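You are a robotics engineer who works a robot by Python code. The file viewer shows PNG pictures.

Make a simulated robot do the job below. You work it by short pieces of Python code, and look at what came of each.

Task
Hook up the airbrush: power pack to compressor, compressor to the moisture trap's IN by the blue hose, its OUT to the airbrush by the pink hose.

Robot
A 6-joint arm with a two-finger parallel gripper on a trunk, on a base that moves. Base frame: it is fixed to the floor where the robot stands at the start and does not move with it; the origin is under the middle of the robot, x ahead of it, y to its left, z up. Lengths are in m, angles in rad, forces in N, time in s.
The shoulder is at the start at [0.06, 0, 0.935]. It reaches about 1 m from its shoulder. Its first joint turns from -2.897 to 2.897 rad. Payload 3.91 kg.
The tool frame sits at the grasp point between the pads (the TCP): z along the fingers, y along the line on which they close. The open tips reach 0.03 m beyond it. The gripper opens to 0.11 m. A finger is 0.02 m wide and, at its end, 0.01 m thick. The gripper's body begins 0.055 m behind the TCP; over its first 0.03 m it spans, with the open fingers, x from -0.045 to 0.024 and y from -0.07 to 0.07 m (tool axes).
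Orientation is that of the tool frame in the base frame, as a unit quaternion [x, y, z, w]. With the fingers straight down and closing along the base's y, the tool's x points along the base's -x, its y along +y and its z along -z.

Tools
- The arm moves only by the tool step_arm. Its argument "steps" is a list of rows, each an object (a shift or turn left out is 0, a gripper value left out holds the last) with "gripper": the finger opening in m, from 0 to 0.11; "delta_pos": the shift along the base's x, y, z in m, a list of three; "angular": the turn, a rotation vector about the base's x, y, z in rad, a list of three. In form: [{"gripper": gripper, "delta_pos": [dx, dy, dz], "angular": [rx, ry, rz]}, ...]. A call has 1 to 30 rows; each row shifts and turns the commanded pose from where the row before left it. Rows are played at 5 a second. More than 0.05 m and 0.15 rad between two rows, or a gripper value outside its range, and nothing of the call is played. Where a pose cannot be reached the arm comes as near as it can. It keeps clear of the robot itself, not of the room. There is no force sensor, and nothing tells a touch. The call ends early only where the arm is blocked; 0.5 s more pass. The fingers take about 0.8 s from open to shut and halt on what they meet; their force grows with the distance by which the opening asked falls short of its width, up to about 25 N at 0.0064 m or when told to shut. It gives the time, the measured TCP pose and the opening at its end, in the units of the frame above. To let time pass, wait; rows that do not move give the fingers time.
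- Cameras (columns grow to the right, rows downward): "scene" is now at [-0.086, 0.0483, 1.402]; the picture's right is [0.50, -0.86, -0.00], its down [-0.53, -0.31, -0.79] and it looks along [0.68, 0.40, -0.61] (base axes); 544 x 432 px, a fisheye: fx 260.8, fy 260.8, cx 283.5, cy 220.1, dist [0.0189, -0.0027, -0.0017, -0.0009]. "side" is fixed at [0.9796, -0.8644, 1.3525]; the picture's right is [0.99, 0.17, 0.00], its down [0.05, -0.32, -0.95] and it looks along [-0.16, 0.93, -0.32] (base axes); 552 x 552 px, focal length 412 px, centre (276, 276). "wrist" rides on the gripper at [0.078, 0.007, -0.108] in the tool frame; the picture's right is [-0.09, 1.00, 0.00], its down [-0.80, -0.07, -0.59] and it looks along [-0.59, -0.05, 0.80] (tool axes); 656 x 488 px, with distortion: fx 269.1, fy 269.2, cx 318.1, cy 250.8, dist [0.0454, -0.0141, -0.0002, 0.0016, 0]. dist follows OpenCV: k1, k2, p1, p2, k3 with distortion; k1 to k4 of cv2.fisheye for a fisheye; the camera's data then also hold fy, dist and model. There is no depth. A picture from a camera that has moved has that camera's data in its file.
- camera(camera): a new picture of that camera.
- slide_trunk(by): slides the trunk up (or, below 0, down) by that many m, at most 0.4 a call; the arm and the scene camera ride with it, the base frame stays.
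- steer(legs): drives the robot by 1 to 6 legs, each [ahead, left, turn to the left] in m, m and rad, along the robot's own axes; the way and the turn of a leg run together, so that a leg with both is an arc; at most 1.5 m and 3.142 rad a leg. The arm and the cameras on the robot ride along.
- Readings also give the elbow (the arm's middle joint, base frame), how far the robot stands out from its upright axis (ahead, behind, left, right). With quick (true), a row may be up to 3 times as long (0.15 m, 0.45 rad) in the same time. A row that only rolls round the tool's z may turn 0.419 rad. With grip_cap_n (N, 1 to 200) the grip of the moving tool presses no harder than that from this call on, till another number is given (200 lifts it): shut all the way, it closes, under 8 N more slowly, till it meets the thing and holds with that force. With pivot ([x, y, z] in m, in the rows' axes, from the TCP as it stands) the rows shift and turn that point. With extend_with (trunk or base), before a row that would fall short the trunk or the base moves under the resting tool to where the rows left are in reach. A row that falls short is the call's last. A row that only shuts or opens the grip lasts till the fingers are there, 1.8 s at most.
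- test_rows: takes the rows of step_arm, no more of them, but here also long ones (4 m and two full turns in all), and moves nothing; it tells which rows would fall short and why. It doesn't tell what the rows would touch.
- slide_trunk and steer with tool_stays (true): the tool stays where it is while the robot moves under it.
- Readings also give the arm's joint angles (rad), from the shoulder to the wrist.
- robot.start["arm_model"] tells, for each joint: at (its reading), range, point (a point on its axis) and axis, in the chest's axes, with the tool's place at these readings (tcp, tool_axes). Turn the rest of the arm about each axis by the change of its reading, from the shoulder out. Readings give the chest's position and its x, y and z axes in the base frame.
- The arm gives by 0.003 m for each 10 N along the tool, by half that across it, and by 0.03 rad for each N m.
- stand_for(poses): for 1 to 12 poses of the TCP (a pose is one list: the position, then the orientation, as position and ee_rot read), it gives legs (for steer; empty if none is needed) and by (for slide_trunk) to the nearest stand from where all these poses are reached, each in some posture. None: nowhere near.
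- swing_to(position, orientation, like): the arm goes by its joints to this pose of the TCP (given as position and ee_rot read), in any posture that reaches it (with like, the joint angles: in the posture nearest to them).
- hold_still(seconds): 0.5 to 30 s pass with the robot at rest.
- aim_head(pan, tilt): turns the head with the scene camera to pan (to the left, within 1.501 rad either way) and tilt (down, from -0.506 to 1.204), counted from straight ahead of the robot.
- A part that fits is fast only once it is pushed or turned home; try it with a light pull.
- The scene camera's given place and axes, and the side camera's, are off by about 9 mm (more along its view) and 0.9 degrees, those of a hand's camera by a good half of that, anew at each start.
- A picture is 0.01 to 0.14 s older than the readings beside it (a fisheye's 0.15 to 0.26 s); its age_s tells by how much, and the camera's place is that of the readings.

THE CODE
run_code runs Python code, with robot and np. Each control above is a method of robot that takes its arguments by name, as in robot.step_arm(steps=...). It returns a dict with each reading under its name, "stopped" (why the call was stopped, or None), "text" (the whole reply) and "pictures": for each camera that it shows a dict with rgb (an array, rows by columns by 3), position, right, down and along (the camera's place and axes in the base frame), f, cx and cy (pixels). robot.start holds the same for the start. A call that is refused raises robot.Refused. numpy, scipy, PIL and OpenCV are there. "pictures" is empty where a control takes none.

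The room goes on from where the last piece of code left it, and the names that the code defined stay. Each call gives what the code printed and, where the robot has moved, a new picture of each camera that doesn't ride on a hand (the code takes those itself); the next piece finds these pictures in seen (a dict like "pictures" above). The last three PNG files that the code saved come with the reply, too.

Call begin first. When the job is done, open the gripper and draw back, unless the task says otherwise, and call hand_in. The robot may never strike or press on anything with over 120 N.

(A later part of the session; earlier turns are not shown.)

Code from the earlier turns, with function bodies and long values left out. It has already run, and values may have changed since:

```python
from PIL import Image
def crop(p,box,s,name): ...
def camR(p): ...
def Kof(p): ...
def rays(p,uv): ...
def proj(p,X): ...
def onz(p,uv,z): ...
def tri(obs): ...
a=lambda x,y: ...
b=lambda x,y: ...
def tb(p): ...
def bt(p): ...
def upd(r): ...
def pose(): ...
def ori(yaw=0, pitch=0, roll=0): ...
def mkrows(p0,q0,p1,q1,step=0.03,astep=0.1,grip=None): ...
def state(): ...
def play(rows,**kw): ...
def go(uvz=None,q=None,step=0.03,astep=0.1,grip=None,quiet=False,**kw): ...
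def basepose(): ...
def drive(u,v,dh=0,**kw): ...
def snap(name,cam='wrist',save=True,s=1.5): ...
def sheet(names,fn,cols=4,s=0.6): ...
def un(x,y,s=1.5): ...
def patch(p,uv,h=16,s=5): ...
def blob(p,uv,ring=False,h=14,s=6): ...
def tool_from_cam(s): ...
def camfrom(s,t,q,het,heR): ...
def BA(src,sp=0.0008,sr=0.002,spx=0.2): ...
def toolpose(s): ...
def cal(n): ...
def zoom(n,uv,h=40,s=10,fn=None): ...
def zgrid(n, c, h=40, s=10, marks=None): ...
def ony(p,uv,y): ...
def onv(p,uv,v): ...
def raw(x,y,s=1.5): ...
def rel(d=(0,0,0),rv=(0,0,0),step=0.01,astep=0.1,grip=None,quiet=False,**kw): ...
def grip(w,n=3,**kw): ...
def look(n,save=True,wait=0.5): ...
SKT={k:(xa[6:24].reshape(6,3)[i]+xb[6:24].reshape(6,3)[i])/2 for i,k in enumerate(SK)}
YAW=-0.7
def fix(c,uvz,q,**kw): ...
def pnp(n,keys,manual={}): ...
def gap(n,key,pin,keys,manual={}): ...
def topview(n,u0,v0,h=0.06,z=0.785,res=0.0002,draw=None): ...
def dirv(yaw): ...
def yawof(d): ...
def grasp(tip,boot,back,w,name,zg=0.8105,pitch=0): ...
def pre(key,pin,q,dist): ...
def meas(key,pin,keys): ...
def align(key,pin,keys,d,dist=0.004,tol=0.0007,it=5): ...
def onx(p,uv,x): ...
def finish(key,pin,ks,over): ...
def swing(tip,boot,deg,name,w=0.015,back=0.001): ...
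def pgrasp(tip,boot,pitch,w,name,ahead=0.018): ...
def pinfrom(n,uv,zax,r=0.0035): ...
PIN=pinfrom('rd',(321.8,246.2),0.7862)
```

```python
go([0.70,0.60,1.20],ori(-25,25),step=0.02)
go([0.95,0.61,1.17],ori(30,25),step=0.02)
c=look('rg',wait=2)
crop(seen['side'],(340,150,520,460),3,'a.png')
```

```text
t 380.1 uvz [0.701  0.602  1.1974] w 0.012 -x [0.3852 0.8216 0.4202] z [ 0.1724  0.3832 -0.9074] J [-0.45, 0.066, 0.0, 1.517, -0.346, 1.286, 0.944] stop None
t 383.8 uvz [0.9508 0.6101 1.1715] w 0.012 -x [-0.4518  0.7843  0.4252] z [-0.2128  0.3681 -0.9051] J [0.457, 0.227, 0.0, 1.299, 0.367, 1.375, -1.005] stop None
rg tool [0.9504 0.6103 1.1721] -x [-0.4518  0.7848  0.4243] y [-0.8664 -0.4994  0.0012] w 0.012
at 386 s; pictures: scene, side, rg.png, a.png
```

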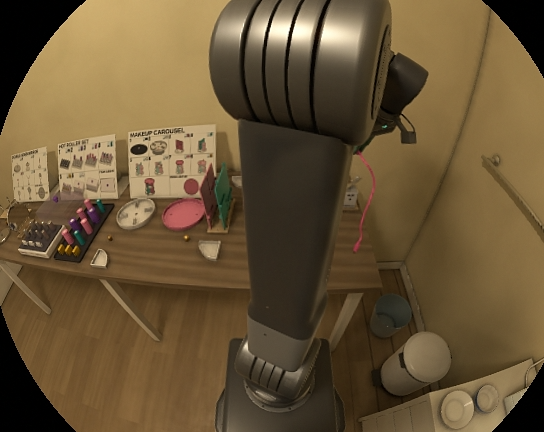

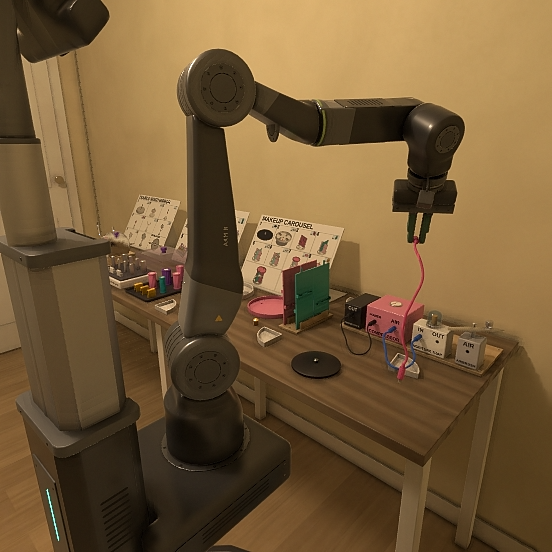

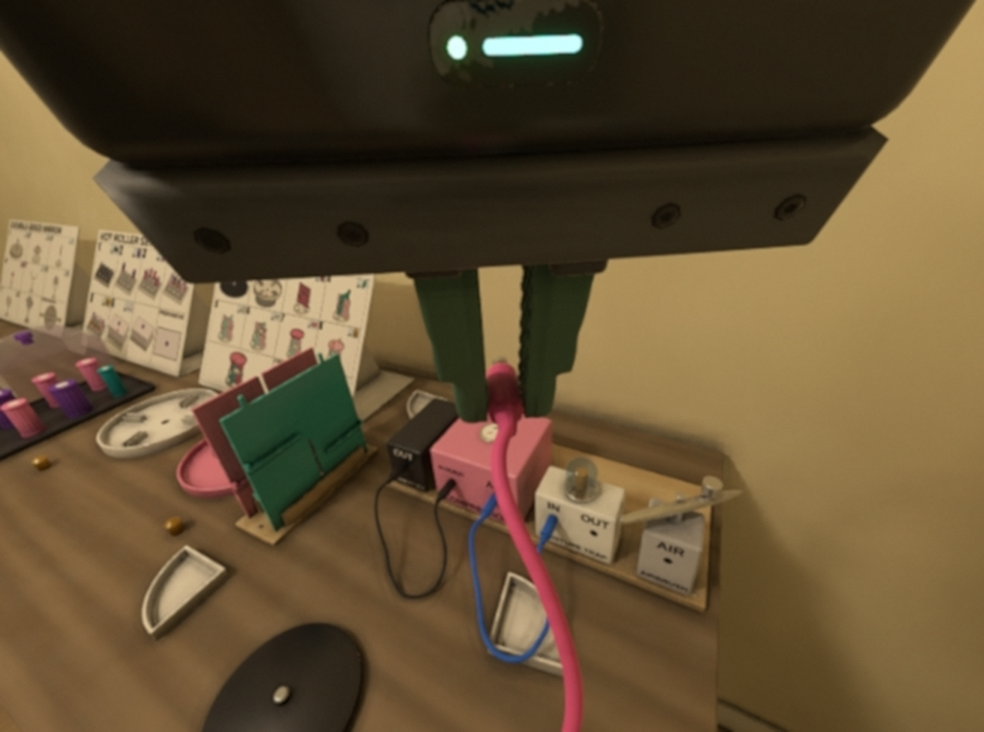

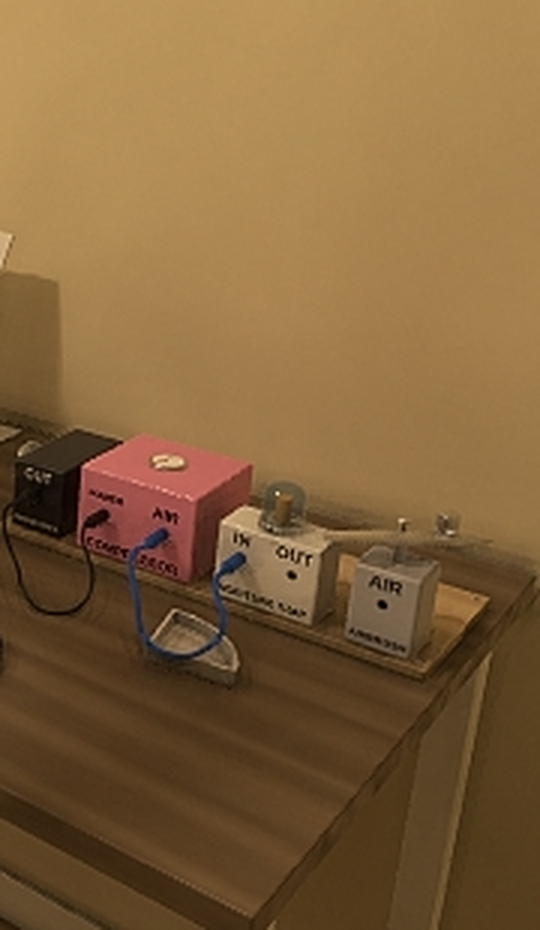

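```python
X,e=tri([(seen['side'],(400,383)),(seen['scene'],(354,254))]); X=bt(X); print(X,e)
rel((0.985-X[0],0.535-X[1],0.783-X[2]),step=0.015)
rel((-0.025,0.045,-0.025),step=0.01)
rel((-0.015,0.04,-0.04),step=0.01)
look('rh')
```

```text
[0.9718 0.5426 0.8518] [array([-1.1,  1.1]), array([ 0.5, -1. ])]
t 388.5 uvz [0.9628 0.6032 1.1028] w 0.012 -x [-0.4518  0.785   0.4239] z [-0.2134  0.3663 -0.9057] J [0.494, 0.269, 0.0, 1.438, 0.394, 1.22, -1.11] stop None
t 390.1 uvz [0.9369 0.6474 1.0774] w 0.012 -x [-0.4518  0.785   0.4239] z [-0.2134  0.3663 -0.9057] J [0.393, 0.34, 0.0, 1.424, 0.38, 1.127, -1.033] stop None
t 392.4 uvz [0.9229 0.6859 1.0375] w 0.012 -x [-0.4518  0.785   0.4239] z [-0.2134  0.3663 -0.9057] J [0.333, 0.44, 0.0, 1.412, 0.384, 1.028, -1.009] stop None
rh tool [0.923  0.6861 1.0382] -x [-0.4519  0.7851  0.4236] y [-0.8662 -0.4997  0.002 ] w 0.012
at 393 s; pictures: scene, side, rh.png
```

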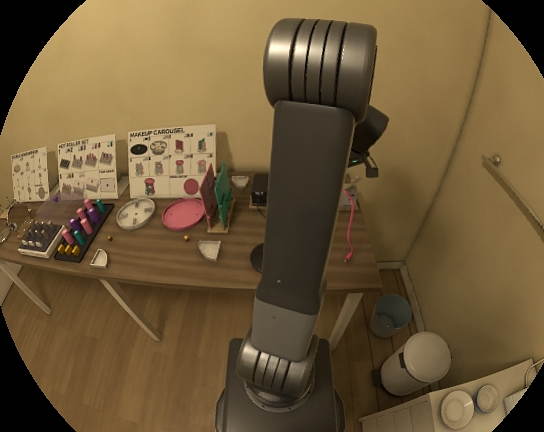

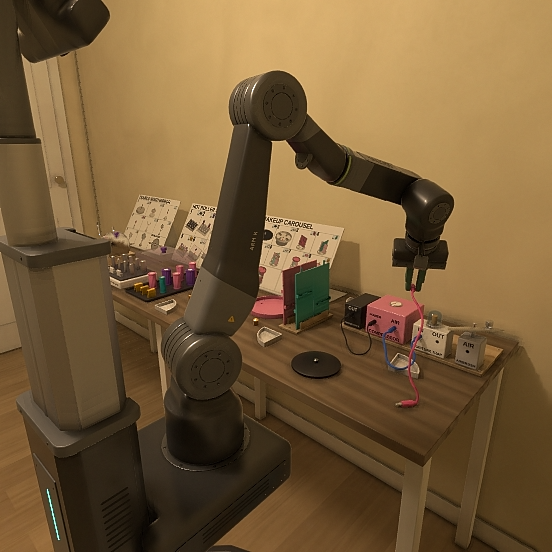

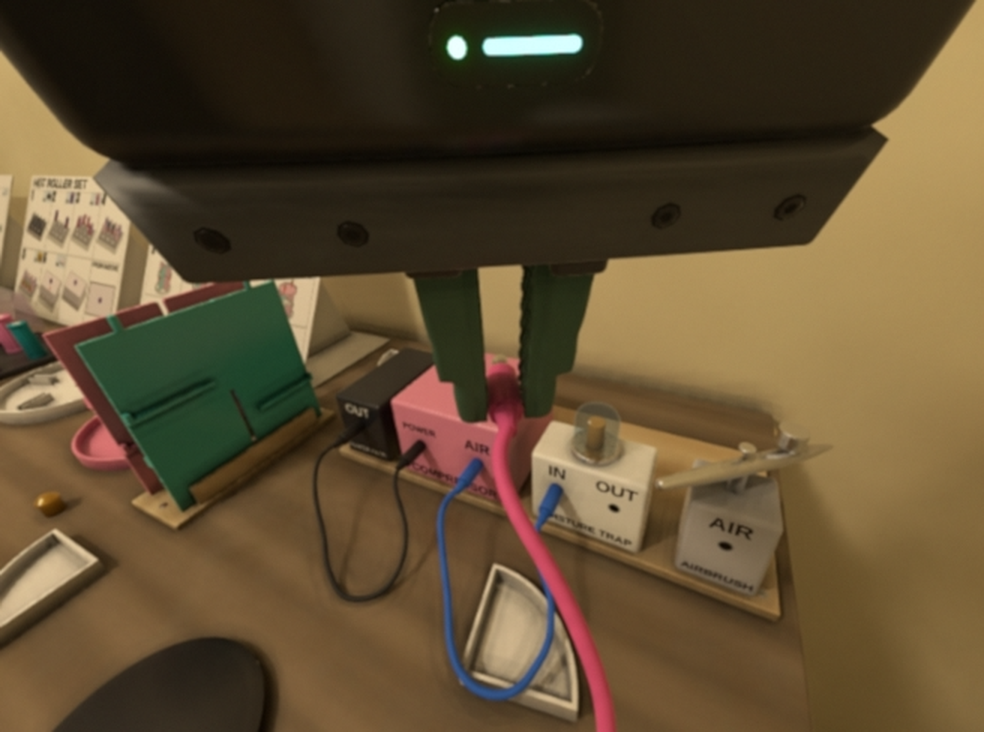

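```python
X,e=tri([(cal('q6'),un(782,568)),(cal('rh'),un(660,484)),(cal('q5'),un(692,327)),(cal('r1'),un(720,296))]); TAIL=X; print('tail',bt(X),e)
q=ori(YAW,25)
P=pre('out',PIN,q,-0.015); print('final',P,'tail in tool',q.inv().apply(TAIL-tb(P)))
go([0.94,0.72,0.95],ori(10,25),step=0.012,astep=0.06)
go(pre('out',PIN,q,0.03)+[0,0,0.015],q,step=0.012,astep=0.06)
c=look('s4',save=False)
fix(c,pre('out',PIN,q,0.012),q,step=0.005)
c=look('s5'); d=gap('s5','out',PIN,['out','ab'])
Image.fromarray(np.hstack([zgrid('s5',(322,235),50,7,proj(c,[SKT['out'],c['t']+c['Q'].apply(PIN)])),zgrid('rd',(322,235),50,7)])).save('a.png')
```

```text
tail [0.9769 0.8006 0.8893] [array([0.4, 0.8]), array([ 0.6, -0.5]), array([-0.4,  1.2]), array([-0.6, -0.4])]
final [0.9466 0.7924 0.8601] tail in tool [-0.02   -0.0302 -0.0228]
t 395.6 uvz [0.9391 0.7181 0.9484] w 0.012 -x [-0.1577  0.8911  0.4256] z [-0.0737  0.4192 -0.9049] J [0.29, 0.585, 0.0, 1.492, 0.298, 0.684, -0.656] stop None
t 397.4 uvz [0.9471 0.7503 0.8755] w 0.012 -x [0.0124 0.907  0.421 ] z [ 0.009   0.4209 -0.9071] J [0.255, 0.747, 0.0, 1.484, 0.206, 0.494, -0.4] stop None
s4 tool [0.9476 0.7493 0.8756] -x [0.0102 0.9074 0.4201] y [-0.9999  0.0125 -0.0027] w 0.012
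fix [-0.0011  0.0161 -0.0155] [0.1584 0.1555 0.0192]
t 399.2 uvz [0.946  0.7667 0.8624] w 0.012 -x [0.0102 0.9065 0.422 ] z [ 0.0067  0.4219 -0.9066] J [0.244, 0.799, 0.0, 1.436, 0.201, 0.485, -0.387] stop None
s5 tool [0.9463 0.767  0.8614] -x [0.0107 0.9071 0.4208] y [-0.9999  0.0125 -0.0014] w 0.012
 pnp {'out': array([323.4, 254.6]), 'ab': array([214.6, 261.4])} shift [ 0.0003 -0.0002  0.0004] cost 3.28
 socket - pin tip (u,v,z) mm [-0.0859 10.7419 -1.6113]
at 400 s; pictures: scene, side, s5.png, a.png
```

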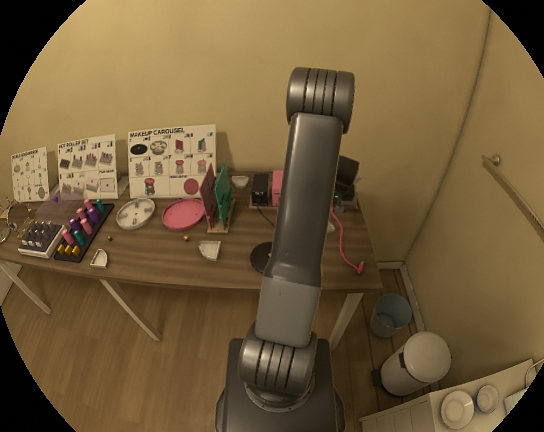

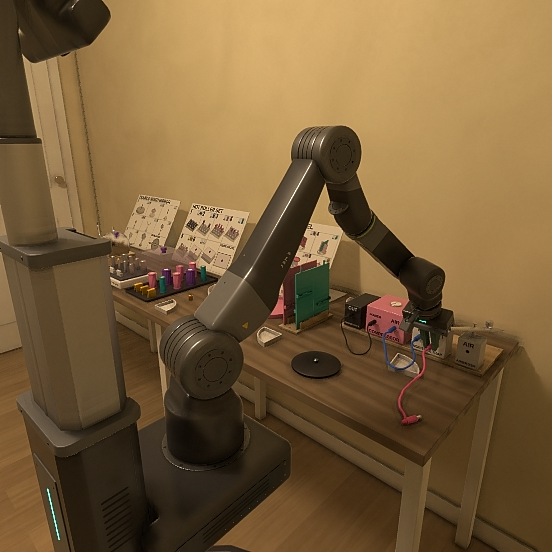

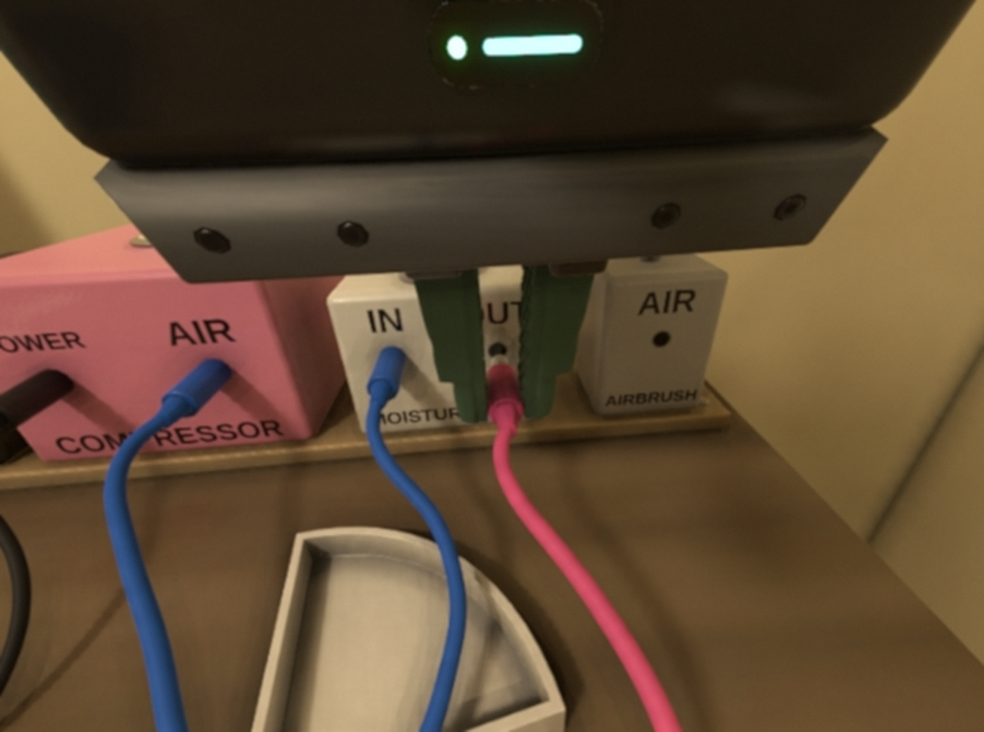

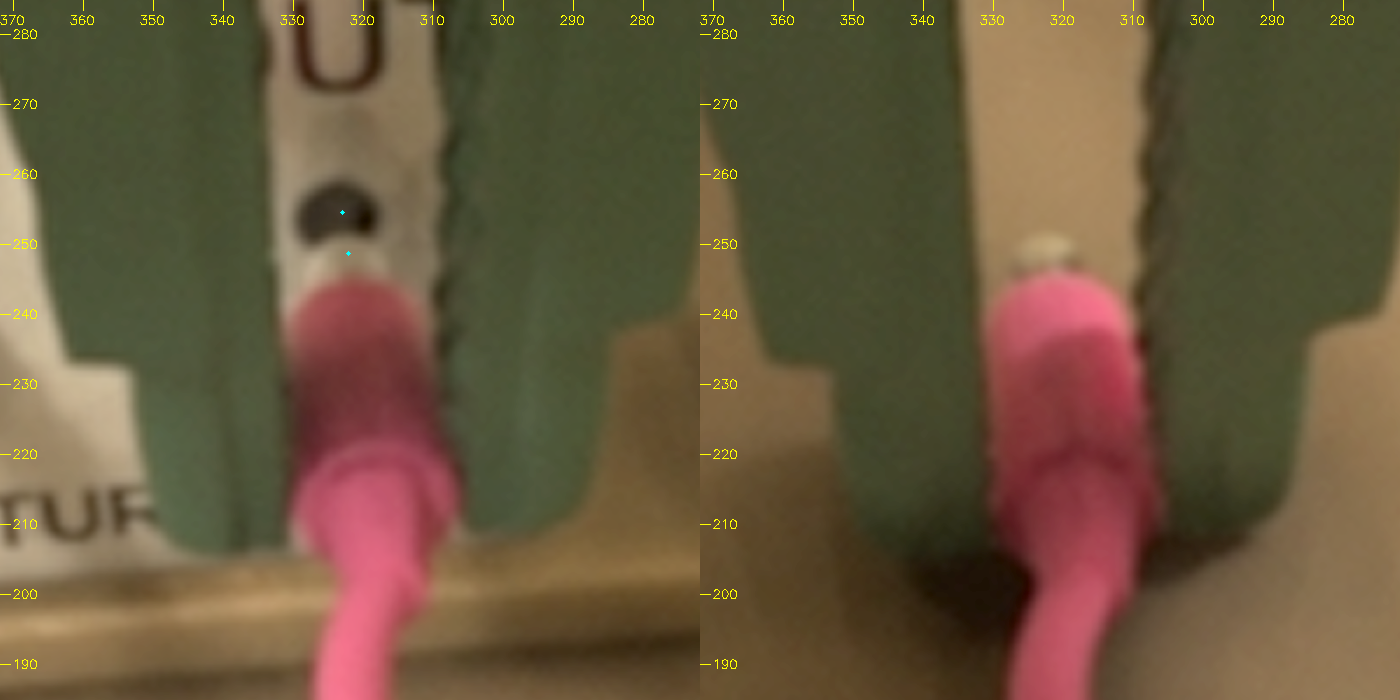

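```python
PIN=PIN+np.array([0.0003,0.0002,0.0003]); ks=['ab']; d=gap('s5','out',PIN,['out','ab'],{'out':(323.4,254.0)})
d,n0=align('out',PIN,ks,d)
rel((0.5*d[0],d[1]+0.004,0.5*d[2]),step=0.002,quiet=True); d,n1=meas('out',PIN,ks)
rel((0,0.004,0),step=0.002,quiet=True); d,n2=meas('out',PIN,ks)
Image.fromarray(np.hstack([zgrid(n,(322,235),42,7) for n in [n0,n1,n2]])).save('a.png')
```

```text
pnp {'out': array([323.4, 254. ]), 'ab': array([214.6, 261.4])} shift [ 0.0003 -0.0001  0.0006] cost 1.2
 socket - pin tip (u,v,z) mm [ 0.1058 10.7573 -1.4144]
z36 tool [0.9468 0.7713 0.8596] -x [0.0099 0.9068 0.4214] y [-0.9999  0.0126 -0.0037] w 0.012
 pnp {'ab': array([211.4, 260.6])} shift [-0.      0.0004  0.0007] cost 0.52
 socket - pin tip (u,v,z) mm [-0.0498  5.9327  0.3456]
z37 tool [0.9467 0.7808 0.8606] -x [0.01   0.9085 0.4177] y [-0.9999  0.0132 -0.0048] w 0.012
 pnp {'ab': array([205.1, 253.9])} shift [-0.0002  0.0002  0.0002] cost 0.12
 socket - pin tip (u,v,z) mm [ 0.1044 -3.2917 -0.0481]
z38 tool [0.9463 0.7833 0.861 ] -x [0.0089 0.9083 0.4183] y [-0.9999  0.011  -0.0027] w 0.012
 pnp {'ab': array([203.3, 252.1])} shift [ 0.0002 -0.0001  0.    ] cost 0.04
 socket - pin tip (u,v,z) mm [ 0.2759 -5.5291 -0.3742]
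at 404 s; pictures: scene, side, a.png
```

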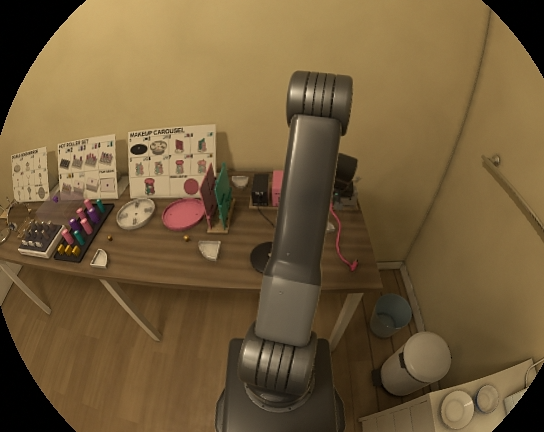

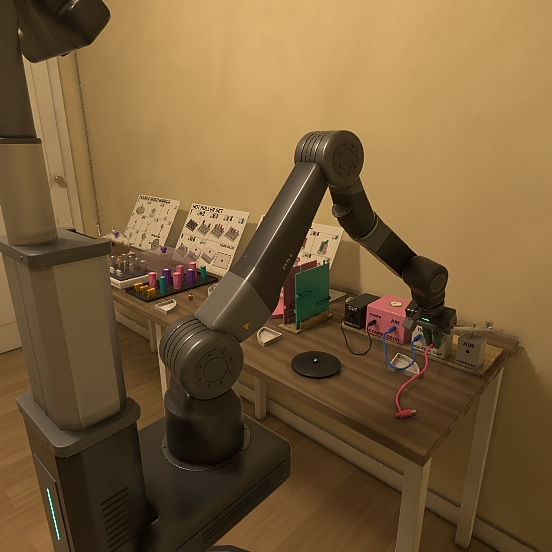

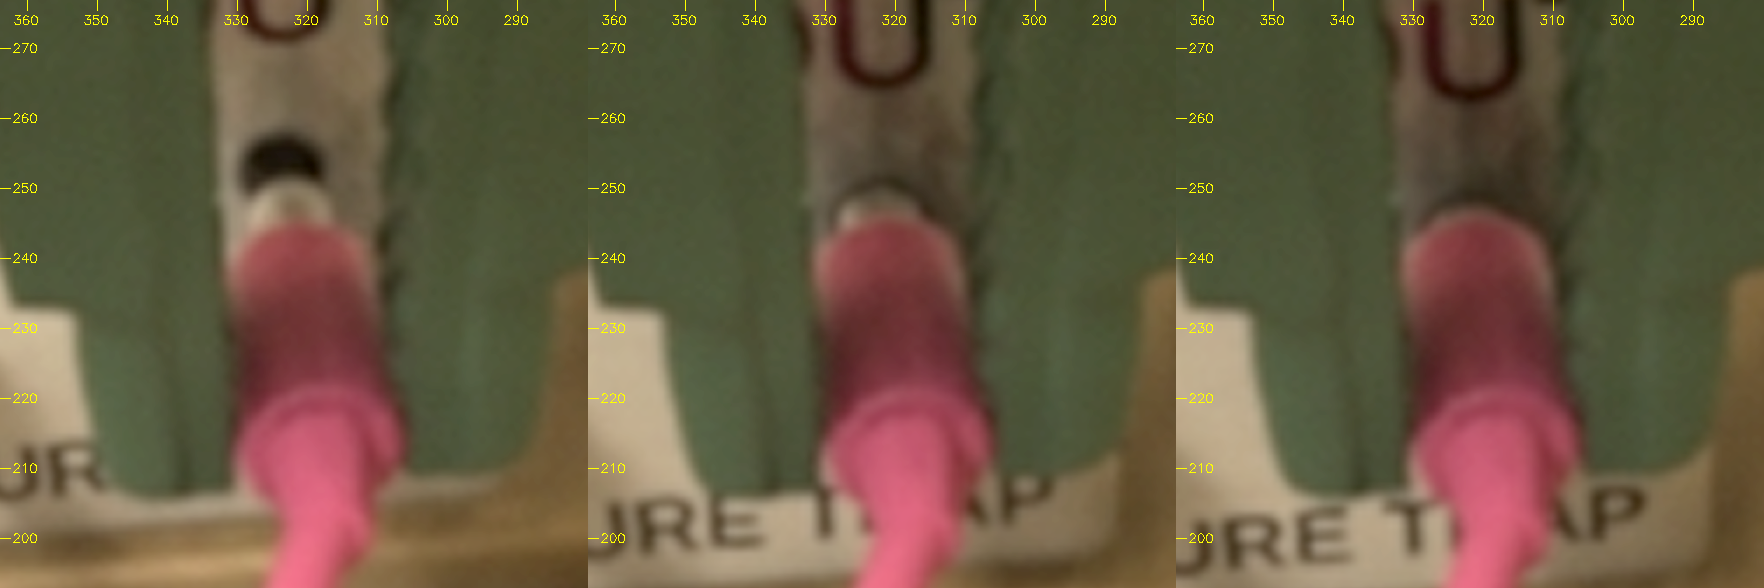

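```python
ns=[]
for s in (0.004,0.004,0.004,0.003,0.002):
    rel((0,s,0),step=0.002,quiet=True); d,n=meas('out',PIN,ks); ns.append(n)
Image.fromarray(np.hstack([zgrid(n,(322,230),36,5) for n in ns])).save('a.png')
```

```text
z39 tool [0.9468 0.785  0.8607] -x [0.0086 0.9103 0.4139] y [-0.9999  0.01   -0.0013] w 0.012
 pnp {'ab': array([201.8, 250.6])} shift [-0.0001  0.0004  0.0005] cost 0.35
 socket - pin tip (u,v,z) mm [ 0.1763 -7.5794 -0.3232]
z40 tool [0.9461 0.7899 0.8614] -x [0.0122 0.9092 0.4162] y [-0.9999  0.0145 -0.0024] w 0.012
 pnp {'ab': array([199.2, 247.7])} shift [ 0.0004 -0.0004 -0.0002] cost 0.33
 socket - pin tip (u,v,z) mm [  0.0865 -11.7275  -0.3784]
z41 tool [0.9463 0.7908 0.8607] -x [0.0124 0.9122 0.4096] y [-0.9999  0.0138 -0.0004] w 0.012
 pnp {'ab': array([198. , 246.4])} shift [0.0003 0.0004 0.0008] cost 0.78
 socket - pin tip (u,v,z) mm [  0.1068 -13.1903  -0.4025]
z42 tool [0.9475 0.7915 0.8616] -x [0.0112 0.9147 0.4041] y [-0.9999  0.0131 -0.0019] w 0.012
 pnp {'ab': array([198. , 246.4])} shift [-0.0006  0.0002 -0.0002] cost 0.35
 socket - pin tip (u,v,z) mm [ -0.1965 -13.5924  -0.0173]
z43 tool [0.9465 0.7921 0.8619] -x [0.0119 0.9179 0.3967] y [-0.9999  0.0128  0.0003] w 0.012
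 pnp {'ab': array([197.7, 246.6])} shift [ 0.0002 -0.0003 -0.0003] cost 0.15
 socket - pin tip (u,v,z) mm [  0.0491 -13.5155  -0.0082]
at 409 s; pictures: scene, side, a.png
```

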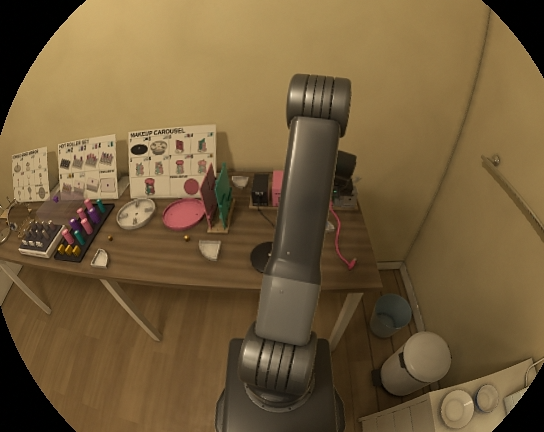

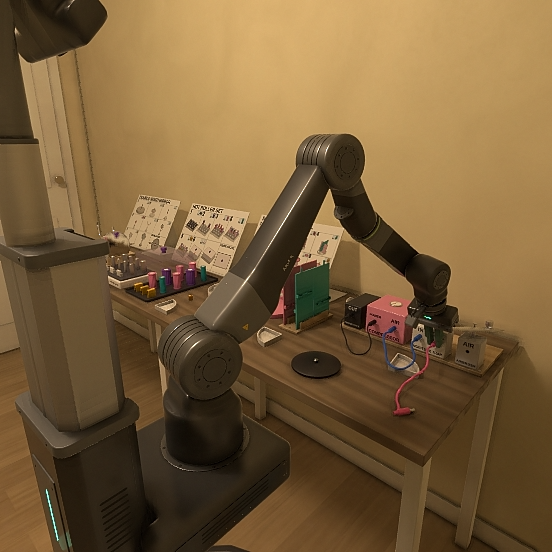

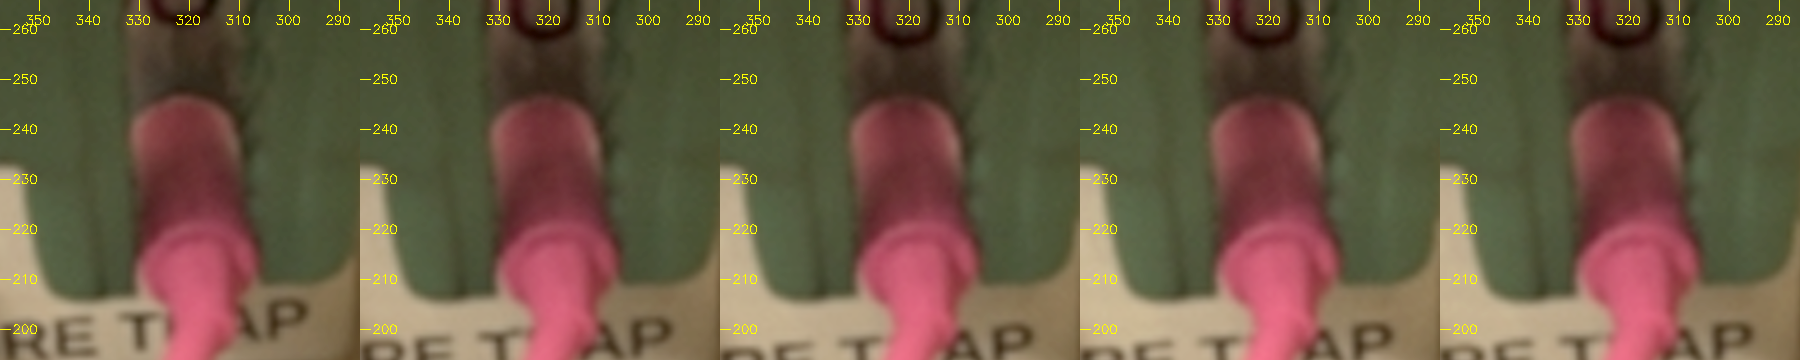

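```python
rel((0,-0.013,0),step=0.002,quiet=True); meas('out',PIN,ks)
rel((0,0.0075,0),step=0.002,quiet=True); meas('out',PIN,ks)
rel((0,-0.0048,0),step=0.002)
grip(0.022)
rel((0,-0.025,0.035),step=0.006)
look('s6')
go([0.96,0.66,0.95],ori(0,10),grip=0.05)
go([0.98,0.555,0.88],ori(0,0))
c=look('s7')
Image.fromarray(topview('s7',0.98,0.55,0.075,0.7865,0.00025)).save('a.png')
```

```text
z44 tool [0.947  0.7907 0.8595] -x [0.0096 0.9072 0.4206] y [-0.9999  0.0103  0.0005] w 0.012
 pnp {'ab': array([197.7, 247.1])} shift [0.     0.0005 0.0009] cost 0.86
 socket - pin tip (u,v,z) mm [ -0.1686 -13.531    0.2285]
z45 tool [0.9474 0.7918 0.8606] -x [0.0119 0.9127 0.4085] y [-0.9999  0.0113  0.0037] w 0.012
 pnp {'ab': array([197.7, 247.1])} shift [-0.0001  0.0002  0.0002] cost 0.06
 socket - pin tip (u,v,z) mm [ -0.4003 -13.9566   0.3507]
t 413.5 uvz [0.9469 0.7919 0.8599] w 0.012 -x [0.0115 0.9081 0.4185] z [ 0.005   0.4185 -0.9082] J [0.234, 0.84, 0.0, 1.361, 0.18, 0.524, -0.353] stop None
t 414.7 uvz [0.9458 0.7911 0.8606] w 0.022 -x [0.0122 0.9042 0.427 ] z [ 0.0055  0.4269 -0.9043] J [0.234, 0.836, 0.0, 1.368, 0.188, 0.511, -0.361] stop None
t 416.8 uvz [0.9485 0.7653 0.896 ] w 0.022 -x [0.0122 0.9042 0.427 ] z [ 0.0055  0.4269 -0.9043] J [0.248, 0.74, 0.0, 1.428, 0.187, 0.55, -0.368] stop None
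s6 tool [0.948  0.7665 0.8962] -x [0.0142 0.9048 0.4255] y [-0.9999  0.0156  0.0001] w 0.022
t 418.6 uvz [0.9585 0.6595 0.9493] w 0.0501 -x [-0.0034  0.9846  0.1748] z [-0.0008  0.1748 -0.9846] J [0.297, 0.553, 0.0, 1.534, 0.065, 0.885, -0.333] stop None
t 420.2 uvz [0.9809 0.5567 0.8805] w 0.0501 -x [0.0031 1.     0.0001] z [-0.0045  0.0002 -1.    ] J [0.398, 0.585, 0.0, 1.749, 0.007, 0.806, -0.396] stop None
s7 tool [0.9809 0.5567 0.8792] -x [0.0041 1.     0.0024] y [-1.      0.0041  0.0046] w 0.0501
at 421 s; pictures: scene, side, s6.png, s7.png, a.png
```

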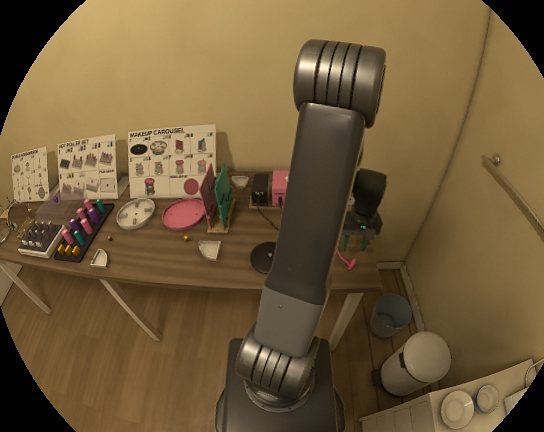

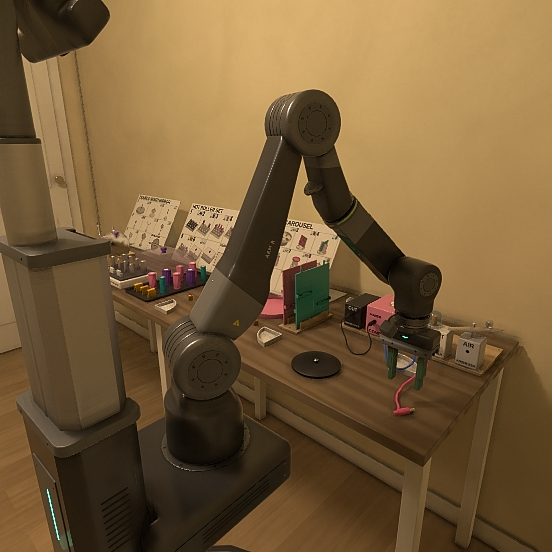

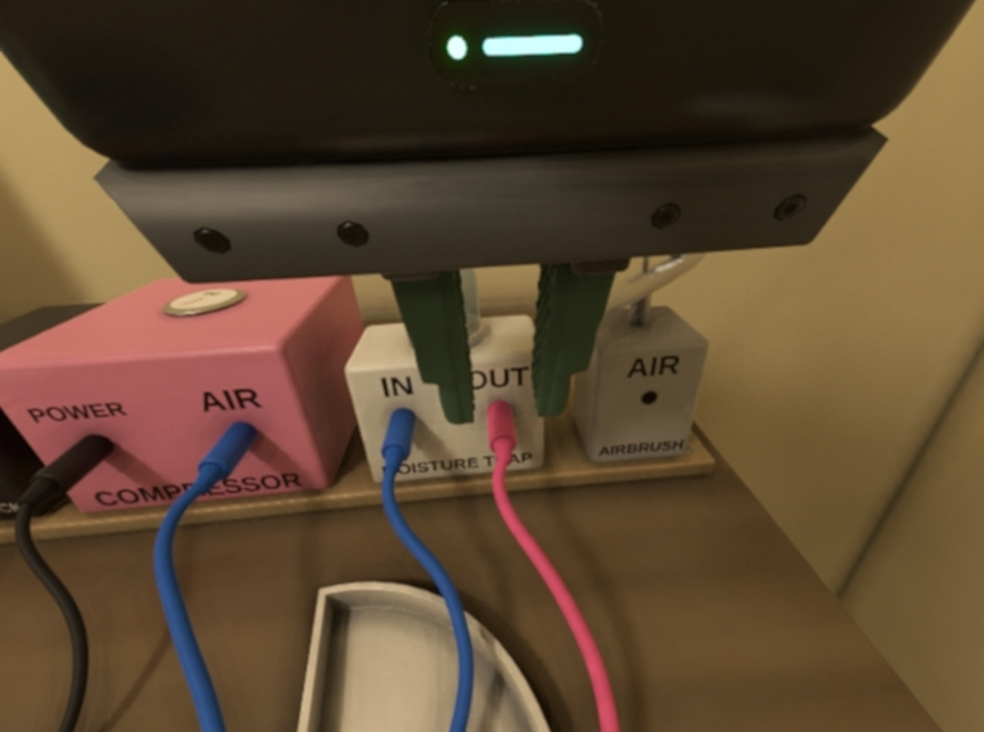

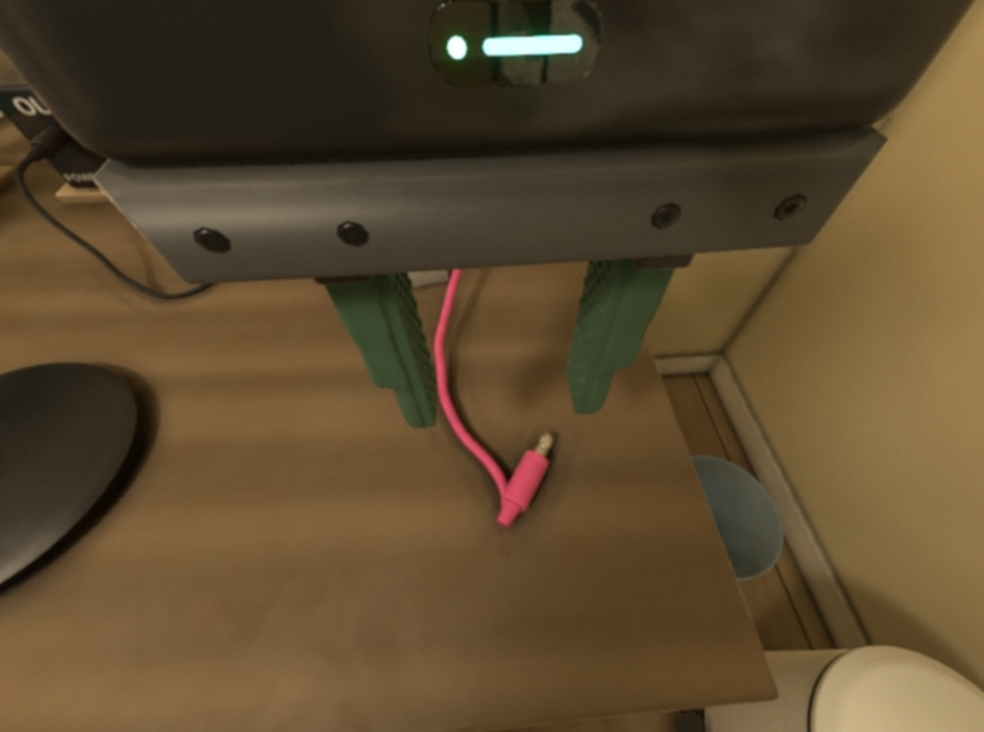

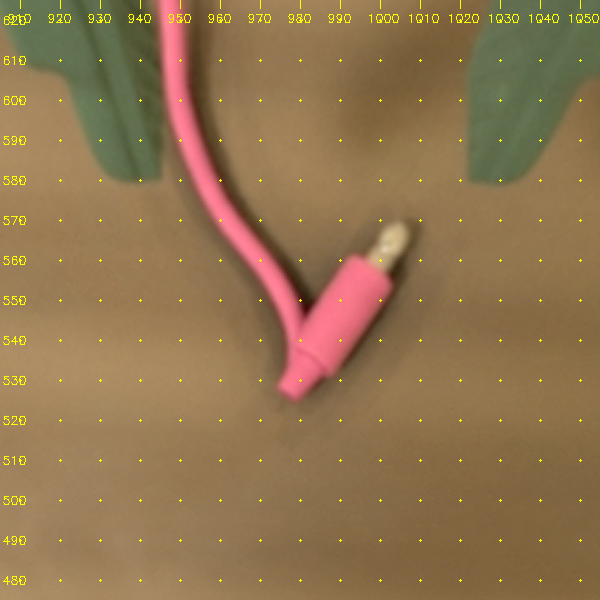

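```python
c=swing((1.005,0.5692),(0.9765,0.5265),-58,'sx')
Image.fromarray(topview('sxe',1.0,0.535,0.06,0.7865)).save('a.png')
```

```text
yaw -33.72102148272667 ctr [1.0044 0.5684 0.    ]
sxa tool [1.0036 0.5686 0.8316] -x [ 0.5531  0.8331 -0.0074] y [-0.8331  0.5531 -0.0059] w 0.0151
fix [ 0.0008 -0.0002 -0.0121] [ 0.5388  0.0492 -0.1421]
sxb tool [1.0042 0.5664 0.8202] -x [0.5526 0.8334 0.0047] y [-0.8334  0.5526  0.0045] w 0.0151
sxc tool [1.0039 0.5687 0.8123] -x [0.5527 0.8334 0.0059] y [-0.8334  0.5526  0.004 ] w 0.0151
t 427.3 uvz [1.0026 0.5682 0.8124] w 0.0062 -x [0.5531 0.8331 0.0028] z [-0.0014  0.0043 -1.    ] J [0.436, 0.756, 0.0, 1.717, 0.007, 0.667, 0.15] stop None
t 431.3 uvz [1.0282 0.5274 0.8133] w 0.0062 -x [ 0.9994 -0.036   0.0019] z [ 0.0019  0.0005 -1.    ] J [0.525, 0.731, 0.0, 1.777, -0.002, 0.634, 1.087] stop None
t 432.2 uvz [1.0264 0.5274 0.8139] w 0.0155 -x [ 0.9993 -0.036   0.0082] z [ 0.0082  0.0002 -1.    ] J [0.52, 0.73, 0.0, 1.78, -0.014, 0.628, 1.103] stop None
t 434.2 uvz [1.0263 0.5266 0.8532] w 0.0402 -x [ 0.9993 -0.036   0.0088] z [ 0.0088 -0.0017 -1.    ] J [0.52, 0.644, 0.0, 1.766, -0.012, 0.728, 1.1] stop None
sxe tool [1.0277 0.527  0.8529] -x [ 0.9993 -0.0357  0.0088] y [ 0.0357  0.9994 -0.0009] w 0.0402
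at 435 s; pictures: scene, side, sxe.png, a.png
```

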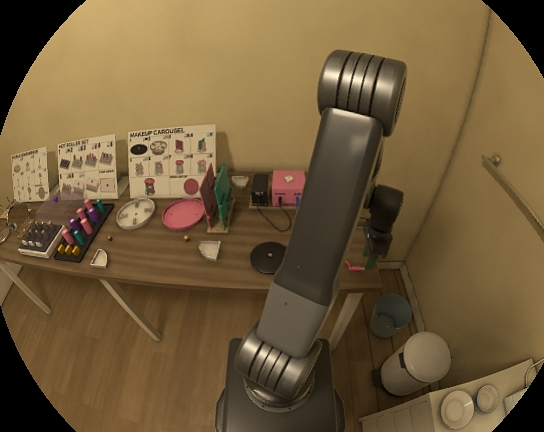

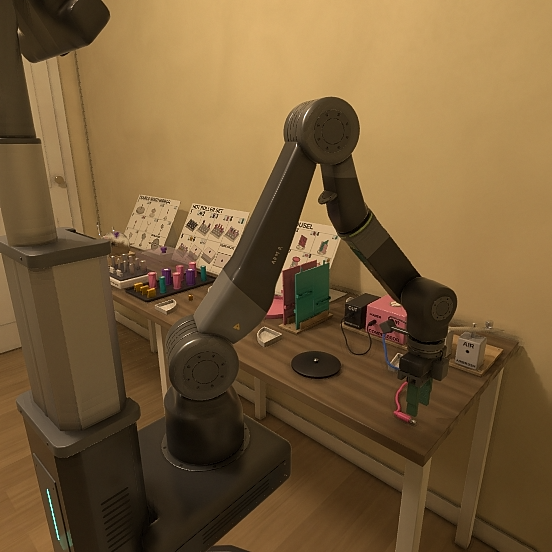

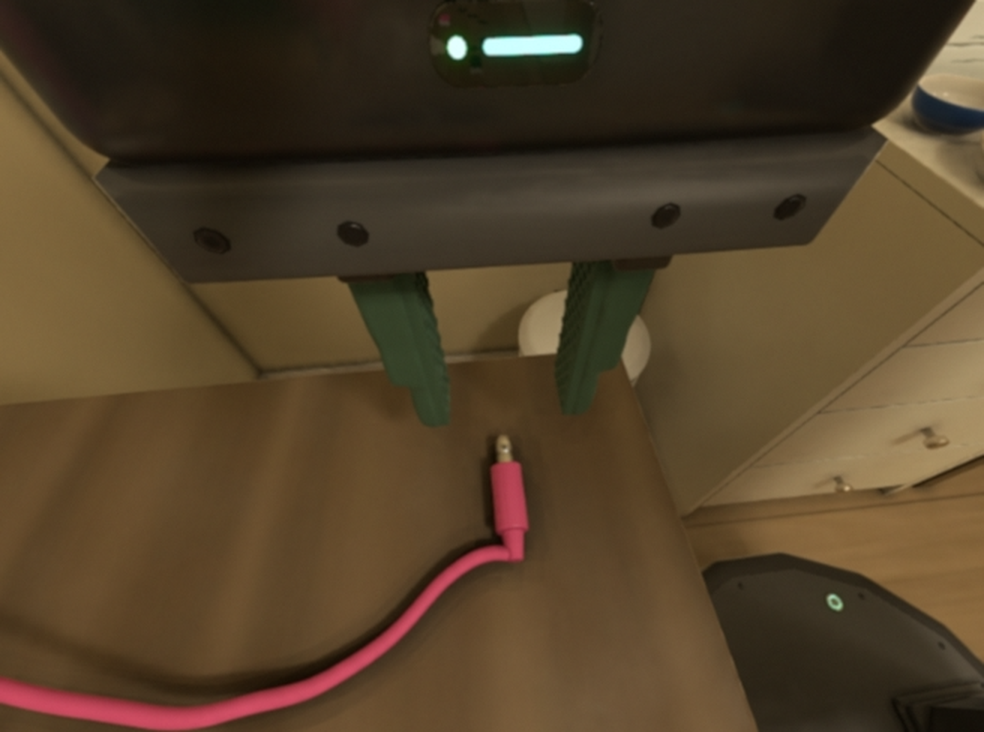

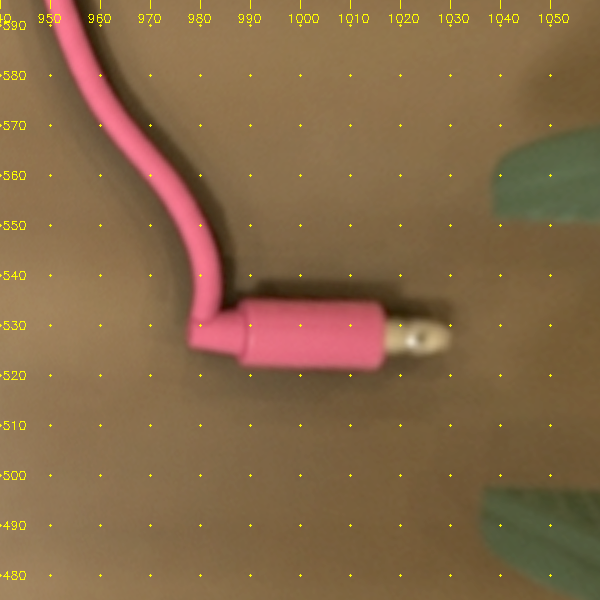

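```python
print('trigger',bt(tri([(cal('q6'),un(862,457)),(cal('rh'),un(747,448)),(cal('b1'),un(934,538))])[0]),'cup',bt(tri([(cal('q6'),un(902,402)),(cal('rh'),un(793,430)),(cal('b1'),un(953,489))])[0]))
c=pgrasp((1.030,0.5276),(0.978,0.5286),20,0.023,'t'); state()
grip(0.0,grip_cap_n=8); grip(0.0,grip_cap_n=200)
c=look('td',save=False)
rel((0,0.005,0.025),step=0.01)
c=look('te')
Image.fromarray(np.hstack([zgrid(n,(322,225),45,6) for n in ['tc','td','te']])).save('a.png')
```

```text
trigger [1.0256 0.8408 0.9044] cup [1.0526 0.8636 0.912 ]
yaw -91.10170611520638 ctr [0.9923 0.5283 0.    ]
ta tool [0.9937 0.5288 0.8321] -x [ 0.9425 -0.0139  0.334 ] y [0.0127 0.9999 0.0059] w 0.0232
fix [-0.0014 -0.0005 -0.0123] [-0.3473 -0.4836 -0.3756]
tb tool [0.9908 0.529  0.8204] -x [ 0.9377 -0.0184  0.3469] y [ 0.0218  0.9997 -0.0058] w 0.0232
tc tool [0.9928 0.5283 0.8114] -x [ 0.9379 -0.0185  0.3464] y [ 0.021   0.9998 -0.0035] w 0.0229
t 439.3 uvz [0.9924 0.5279 0.8112] w 0.0229 -x [ 0.9376 -0.0181  0.3472] z [ 0.3471 -0.0112 -0.9378] J [0.351, 0.719, 0.0, 2.072, -0.984, 0.408, 2.168] stop None
t 441.0 uvz [0.9929 0.5279 0.8111] w 0.0134 -x [ 0.9393 -0.0186  0.3426] z [ 0.3425 -0.0085 -0.9395] J [0.356, 0.717, 0.0, 2.073, -0.981, 0.401, 2.161] stop None
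t 441.7 uvz [0.9924 0.5272 0.8117] w 0.0131 -x [ 0.9379 -0.0212  0.3464] z [ 0.3463 -0.0078 -0.9381] J [0.356, 0.717, 0.0, 2.077, -0.998, 0.401, 2.18] stop None
td tool [0.9924 0.5273 0.8117] -x [ 0.9375 -0.0194  0.3474] y [ 0.0208  0.9998 -0.0002] w 0.0131
t 443.3 uvz [0.9922 0.532  0.8354] w 0.0131 -x [ 0.9372 -0.0213  0.3481] z [ 0.3481 -0.0073 -0.9374] J [0.328, 0.658, 0.0, 2.046, -0.831, 0.466, 2.023] stop None
te tool [0.9922 0.5311 0.8359] -x [ 0.9376 -0.018   0.3474] y [ 0.0197  0.9998 -0.0012] w 0.0131
at 444 s; pictures: scene, side, te.png, a.png
```

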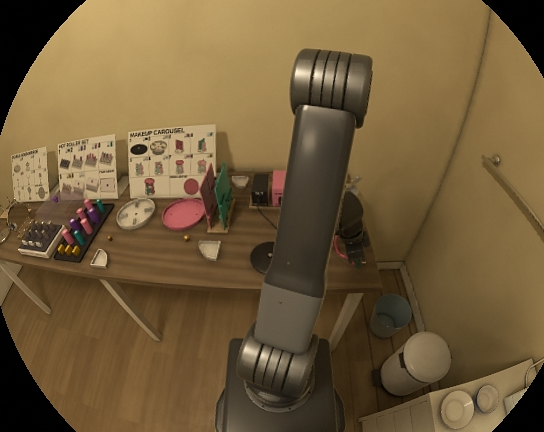

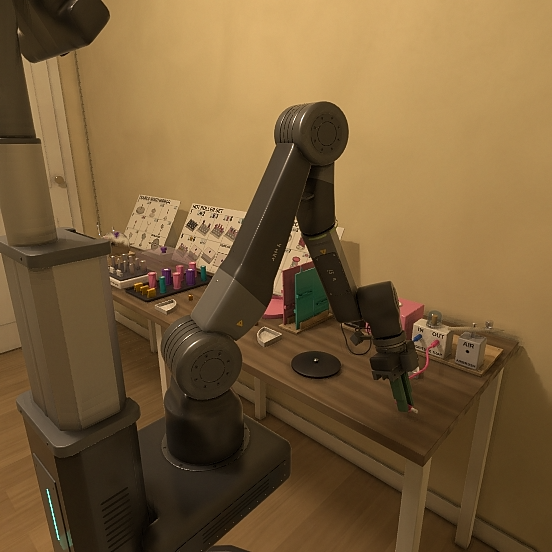

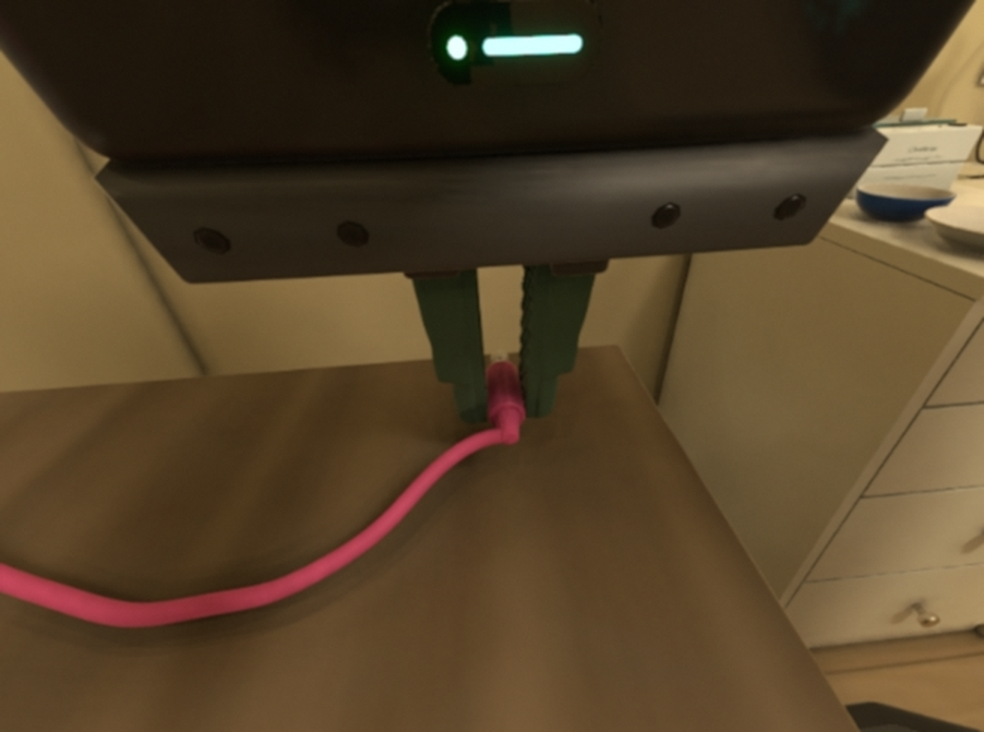

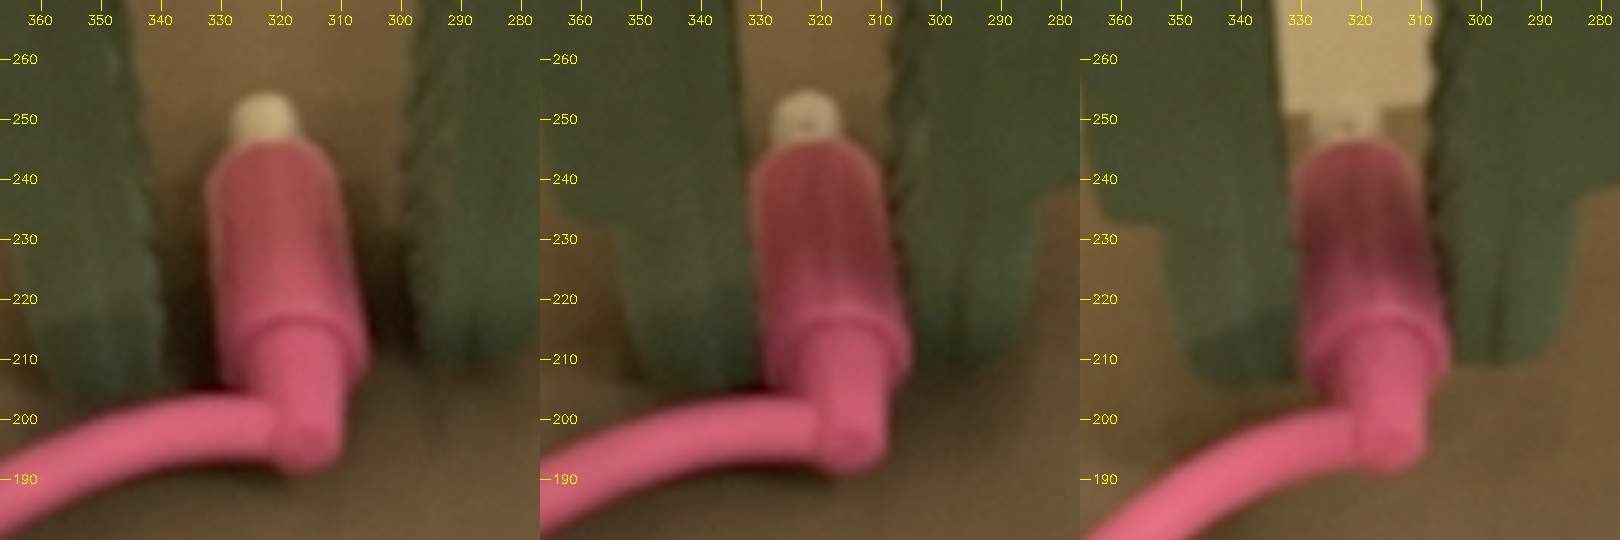

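```python
grip(0.0,n=2,grip_cap_n=200)
PIN=pinfrom('td',(322.3,249.0),0.7862); print(PIN)
go([1.01,0.60,0.93],ori(-60,20),step=0.012,astep=0.06)
go([1.03,0.67,0.94],ori(0,20),step=0.012,astep=0.06)
q=ori(YAW,20)
go(pre('ab',PIN,q,0.03)+[0,0,0.015],q,step=0.012)
c=look('u1',save=False)
fix(c,pre('ab',PIN,q,0.014),q,step=0.005)
c=look('u2'); d=gap('u2','ab',PIN,['ab'])
Image.fromarray(np.hstack([zgrid('u2',(322,235),50,7,proj(c,[SKT['ab'],c['t']+c['Q'].apply(PIN)])),zgrid('td',(322,235),50,7)])).save('a.png')
```

```text
t 444.2 uvz [0.9922 0.5318 0.8353] w 0.0131 -x [ 0.937  -0.021   0.3487] z [ 0.3486 -0.0092 -0.9372] J [0.328, 0.658, 0.0, 2.047, -0.833, 0.466, 2.023] stop None
[-0.0251 -0.0003  0.0345]
t 446.7 uvz [1.0096 0.6017 0.9306] w 0.0131 -x [0.814  0.4717 0.3389] z [ 0.2937  0.1691 -0.9408] J [0.33, 0.508, 0.0, 1.803, -0.408, 0.606, 1.033] stop None
t 450.6 uvz [1.0304 0.6701 0.9385] w 0.0131 -x [0.0002 0.9388 0.3444] z [ 0.0008  0.3444 -0.9388] J [0.461, 0.604, 0.0, 1.485, 0.225, 0.747, -0.597] stop None
t 452.7 uvz [1.0259 0.7511 0.875 ] w 0.0131 -x [0.0117 0.9403 0.3402] z [ 0.0027  0.3402 -0.9404] J [0.387, 0.82, 0.0, 1.312, 0.197, 0.691, -0.503] stop None
u1 tool [1.0258 0.7499 0.8757] -x [0.0114 0.9401 0.3407] y [-0.9999  0.0115  0.0019] w 0.0131
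fix [-0.0005  0.0169 -0.0163] [ 0.0764 -0.1075 -0.0419]
t 454.4 uvz [1.0245 0.7672 0.8581] w 0.0131 -x [0.0117 0.9403 0.3402] z [ 0.0027  0.3402 -0.9404] J [0.374, 0.873, 0.0, 1.272, 0.194, 0.679, -0.49] stop None
u2 tool [1.0246 0.7668 0.8575] -x [0.0121 0.9401 0.3406] y [-0.9999  0.0121  0.0021] w 0.0131
 pnp {'ab': array([324.7, 264.8])} shift [0.0007 0.0002 0.0004] cost 0.63
 socket - pin tip (u,v,z) mm [-0.092  13.9411  1.5536]
at 455 s; pictures: scene, side, u2.png, a.png
```

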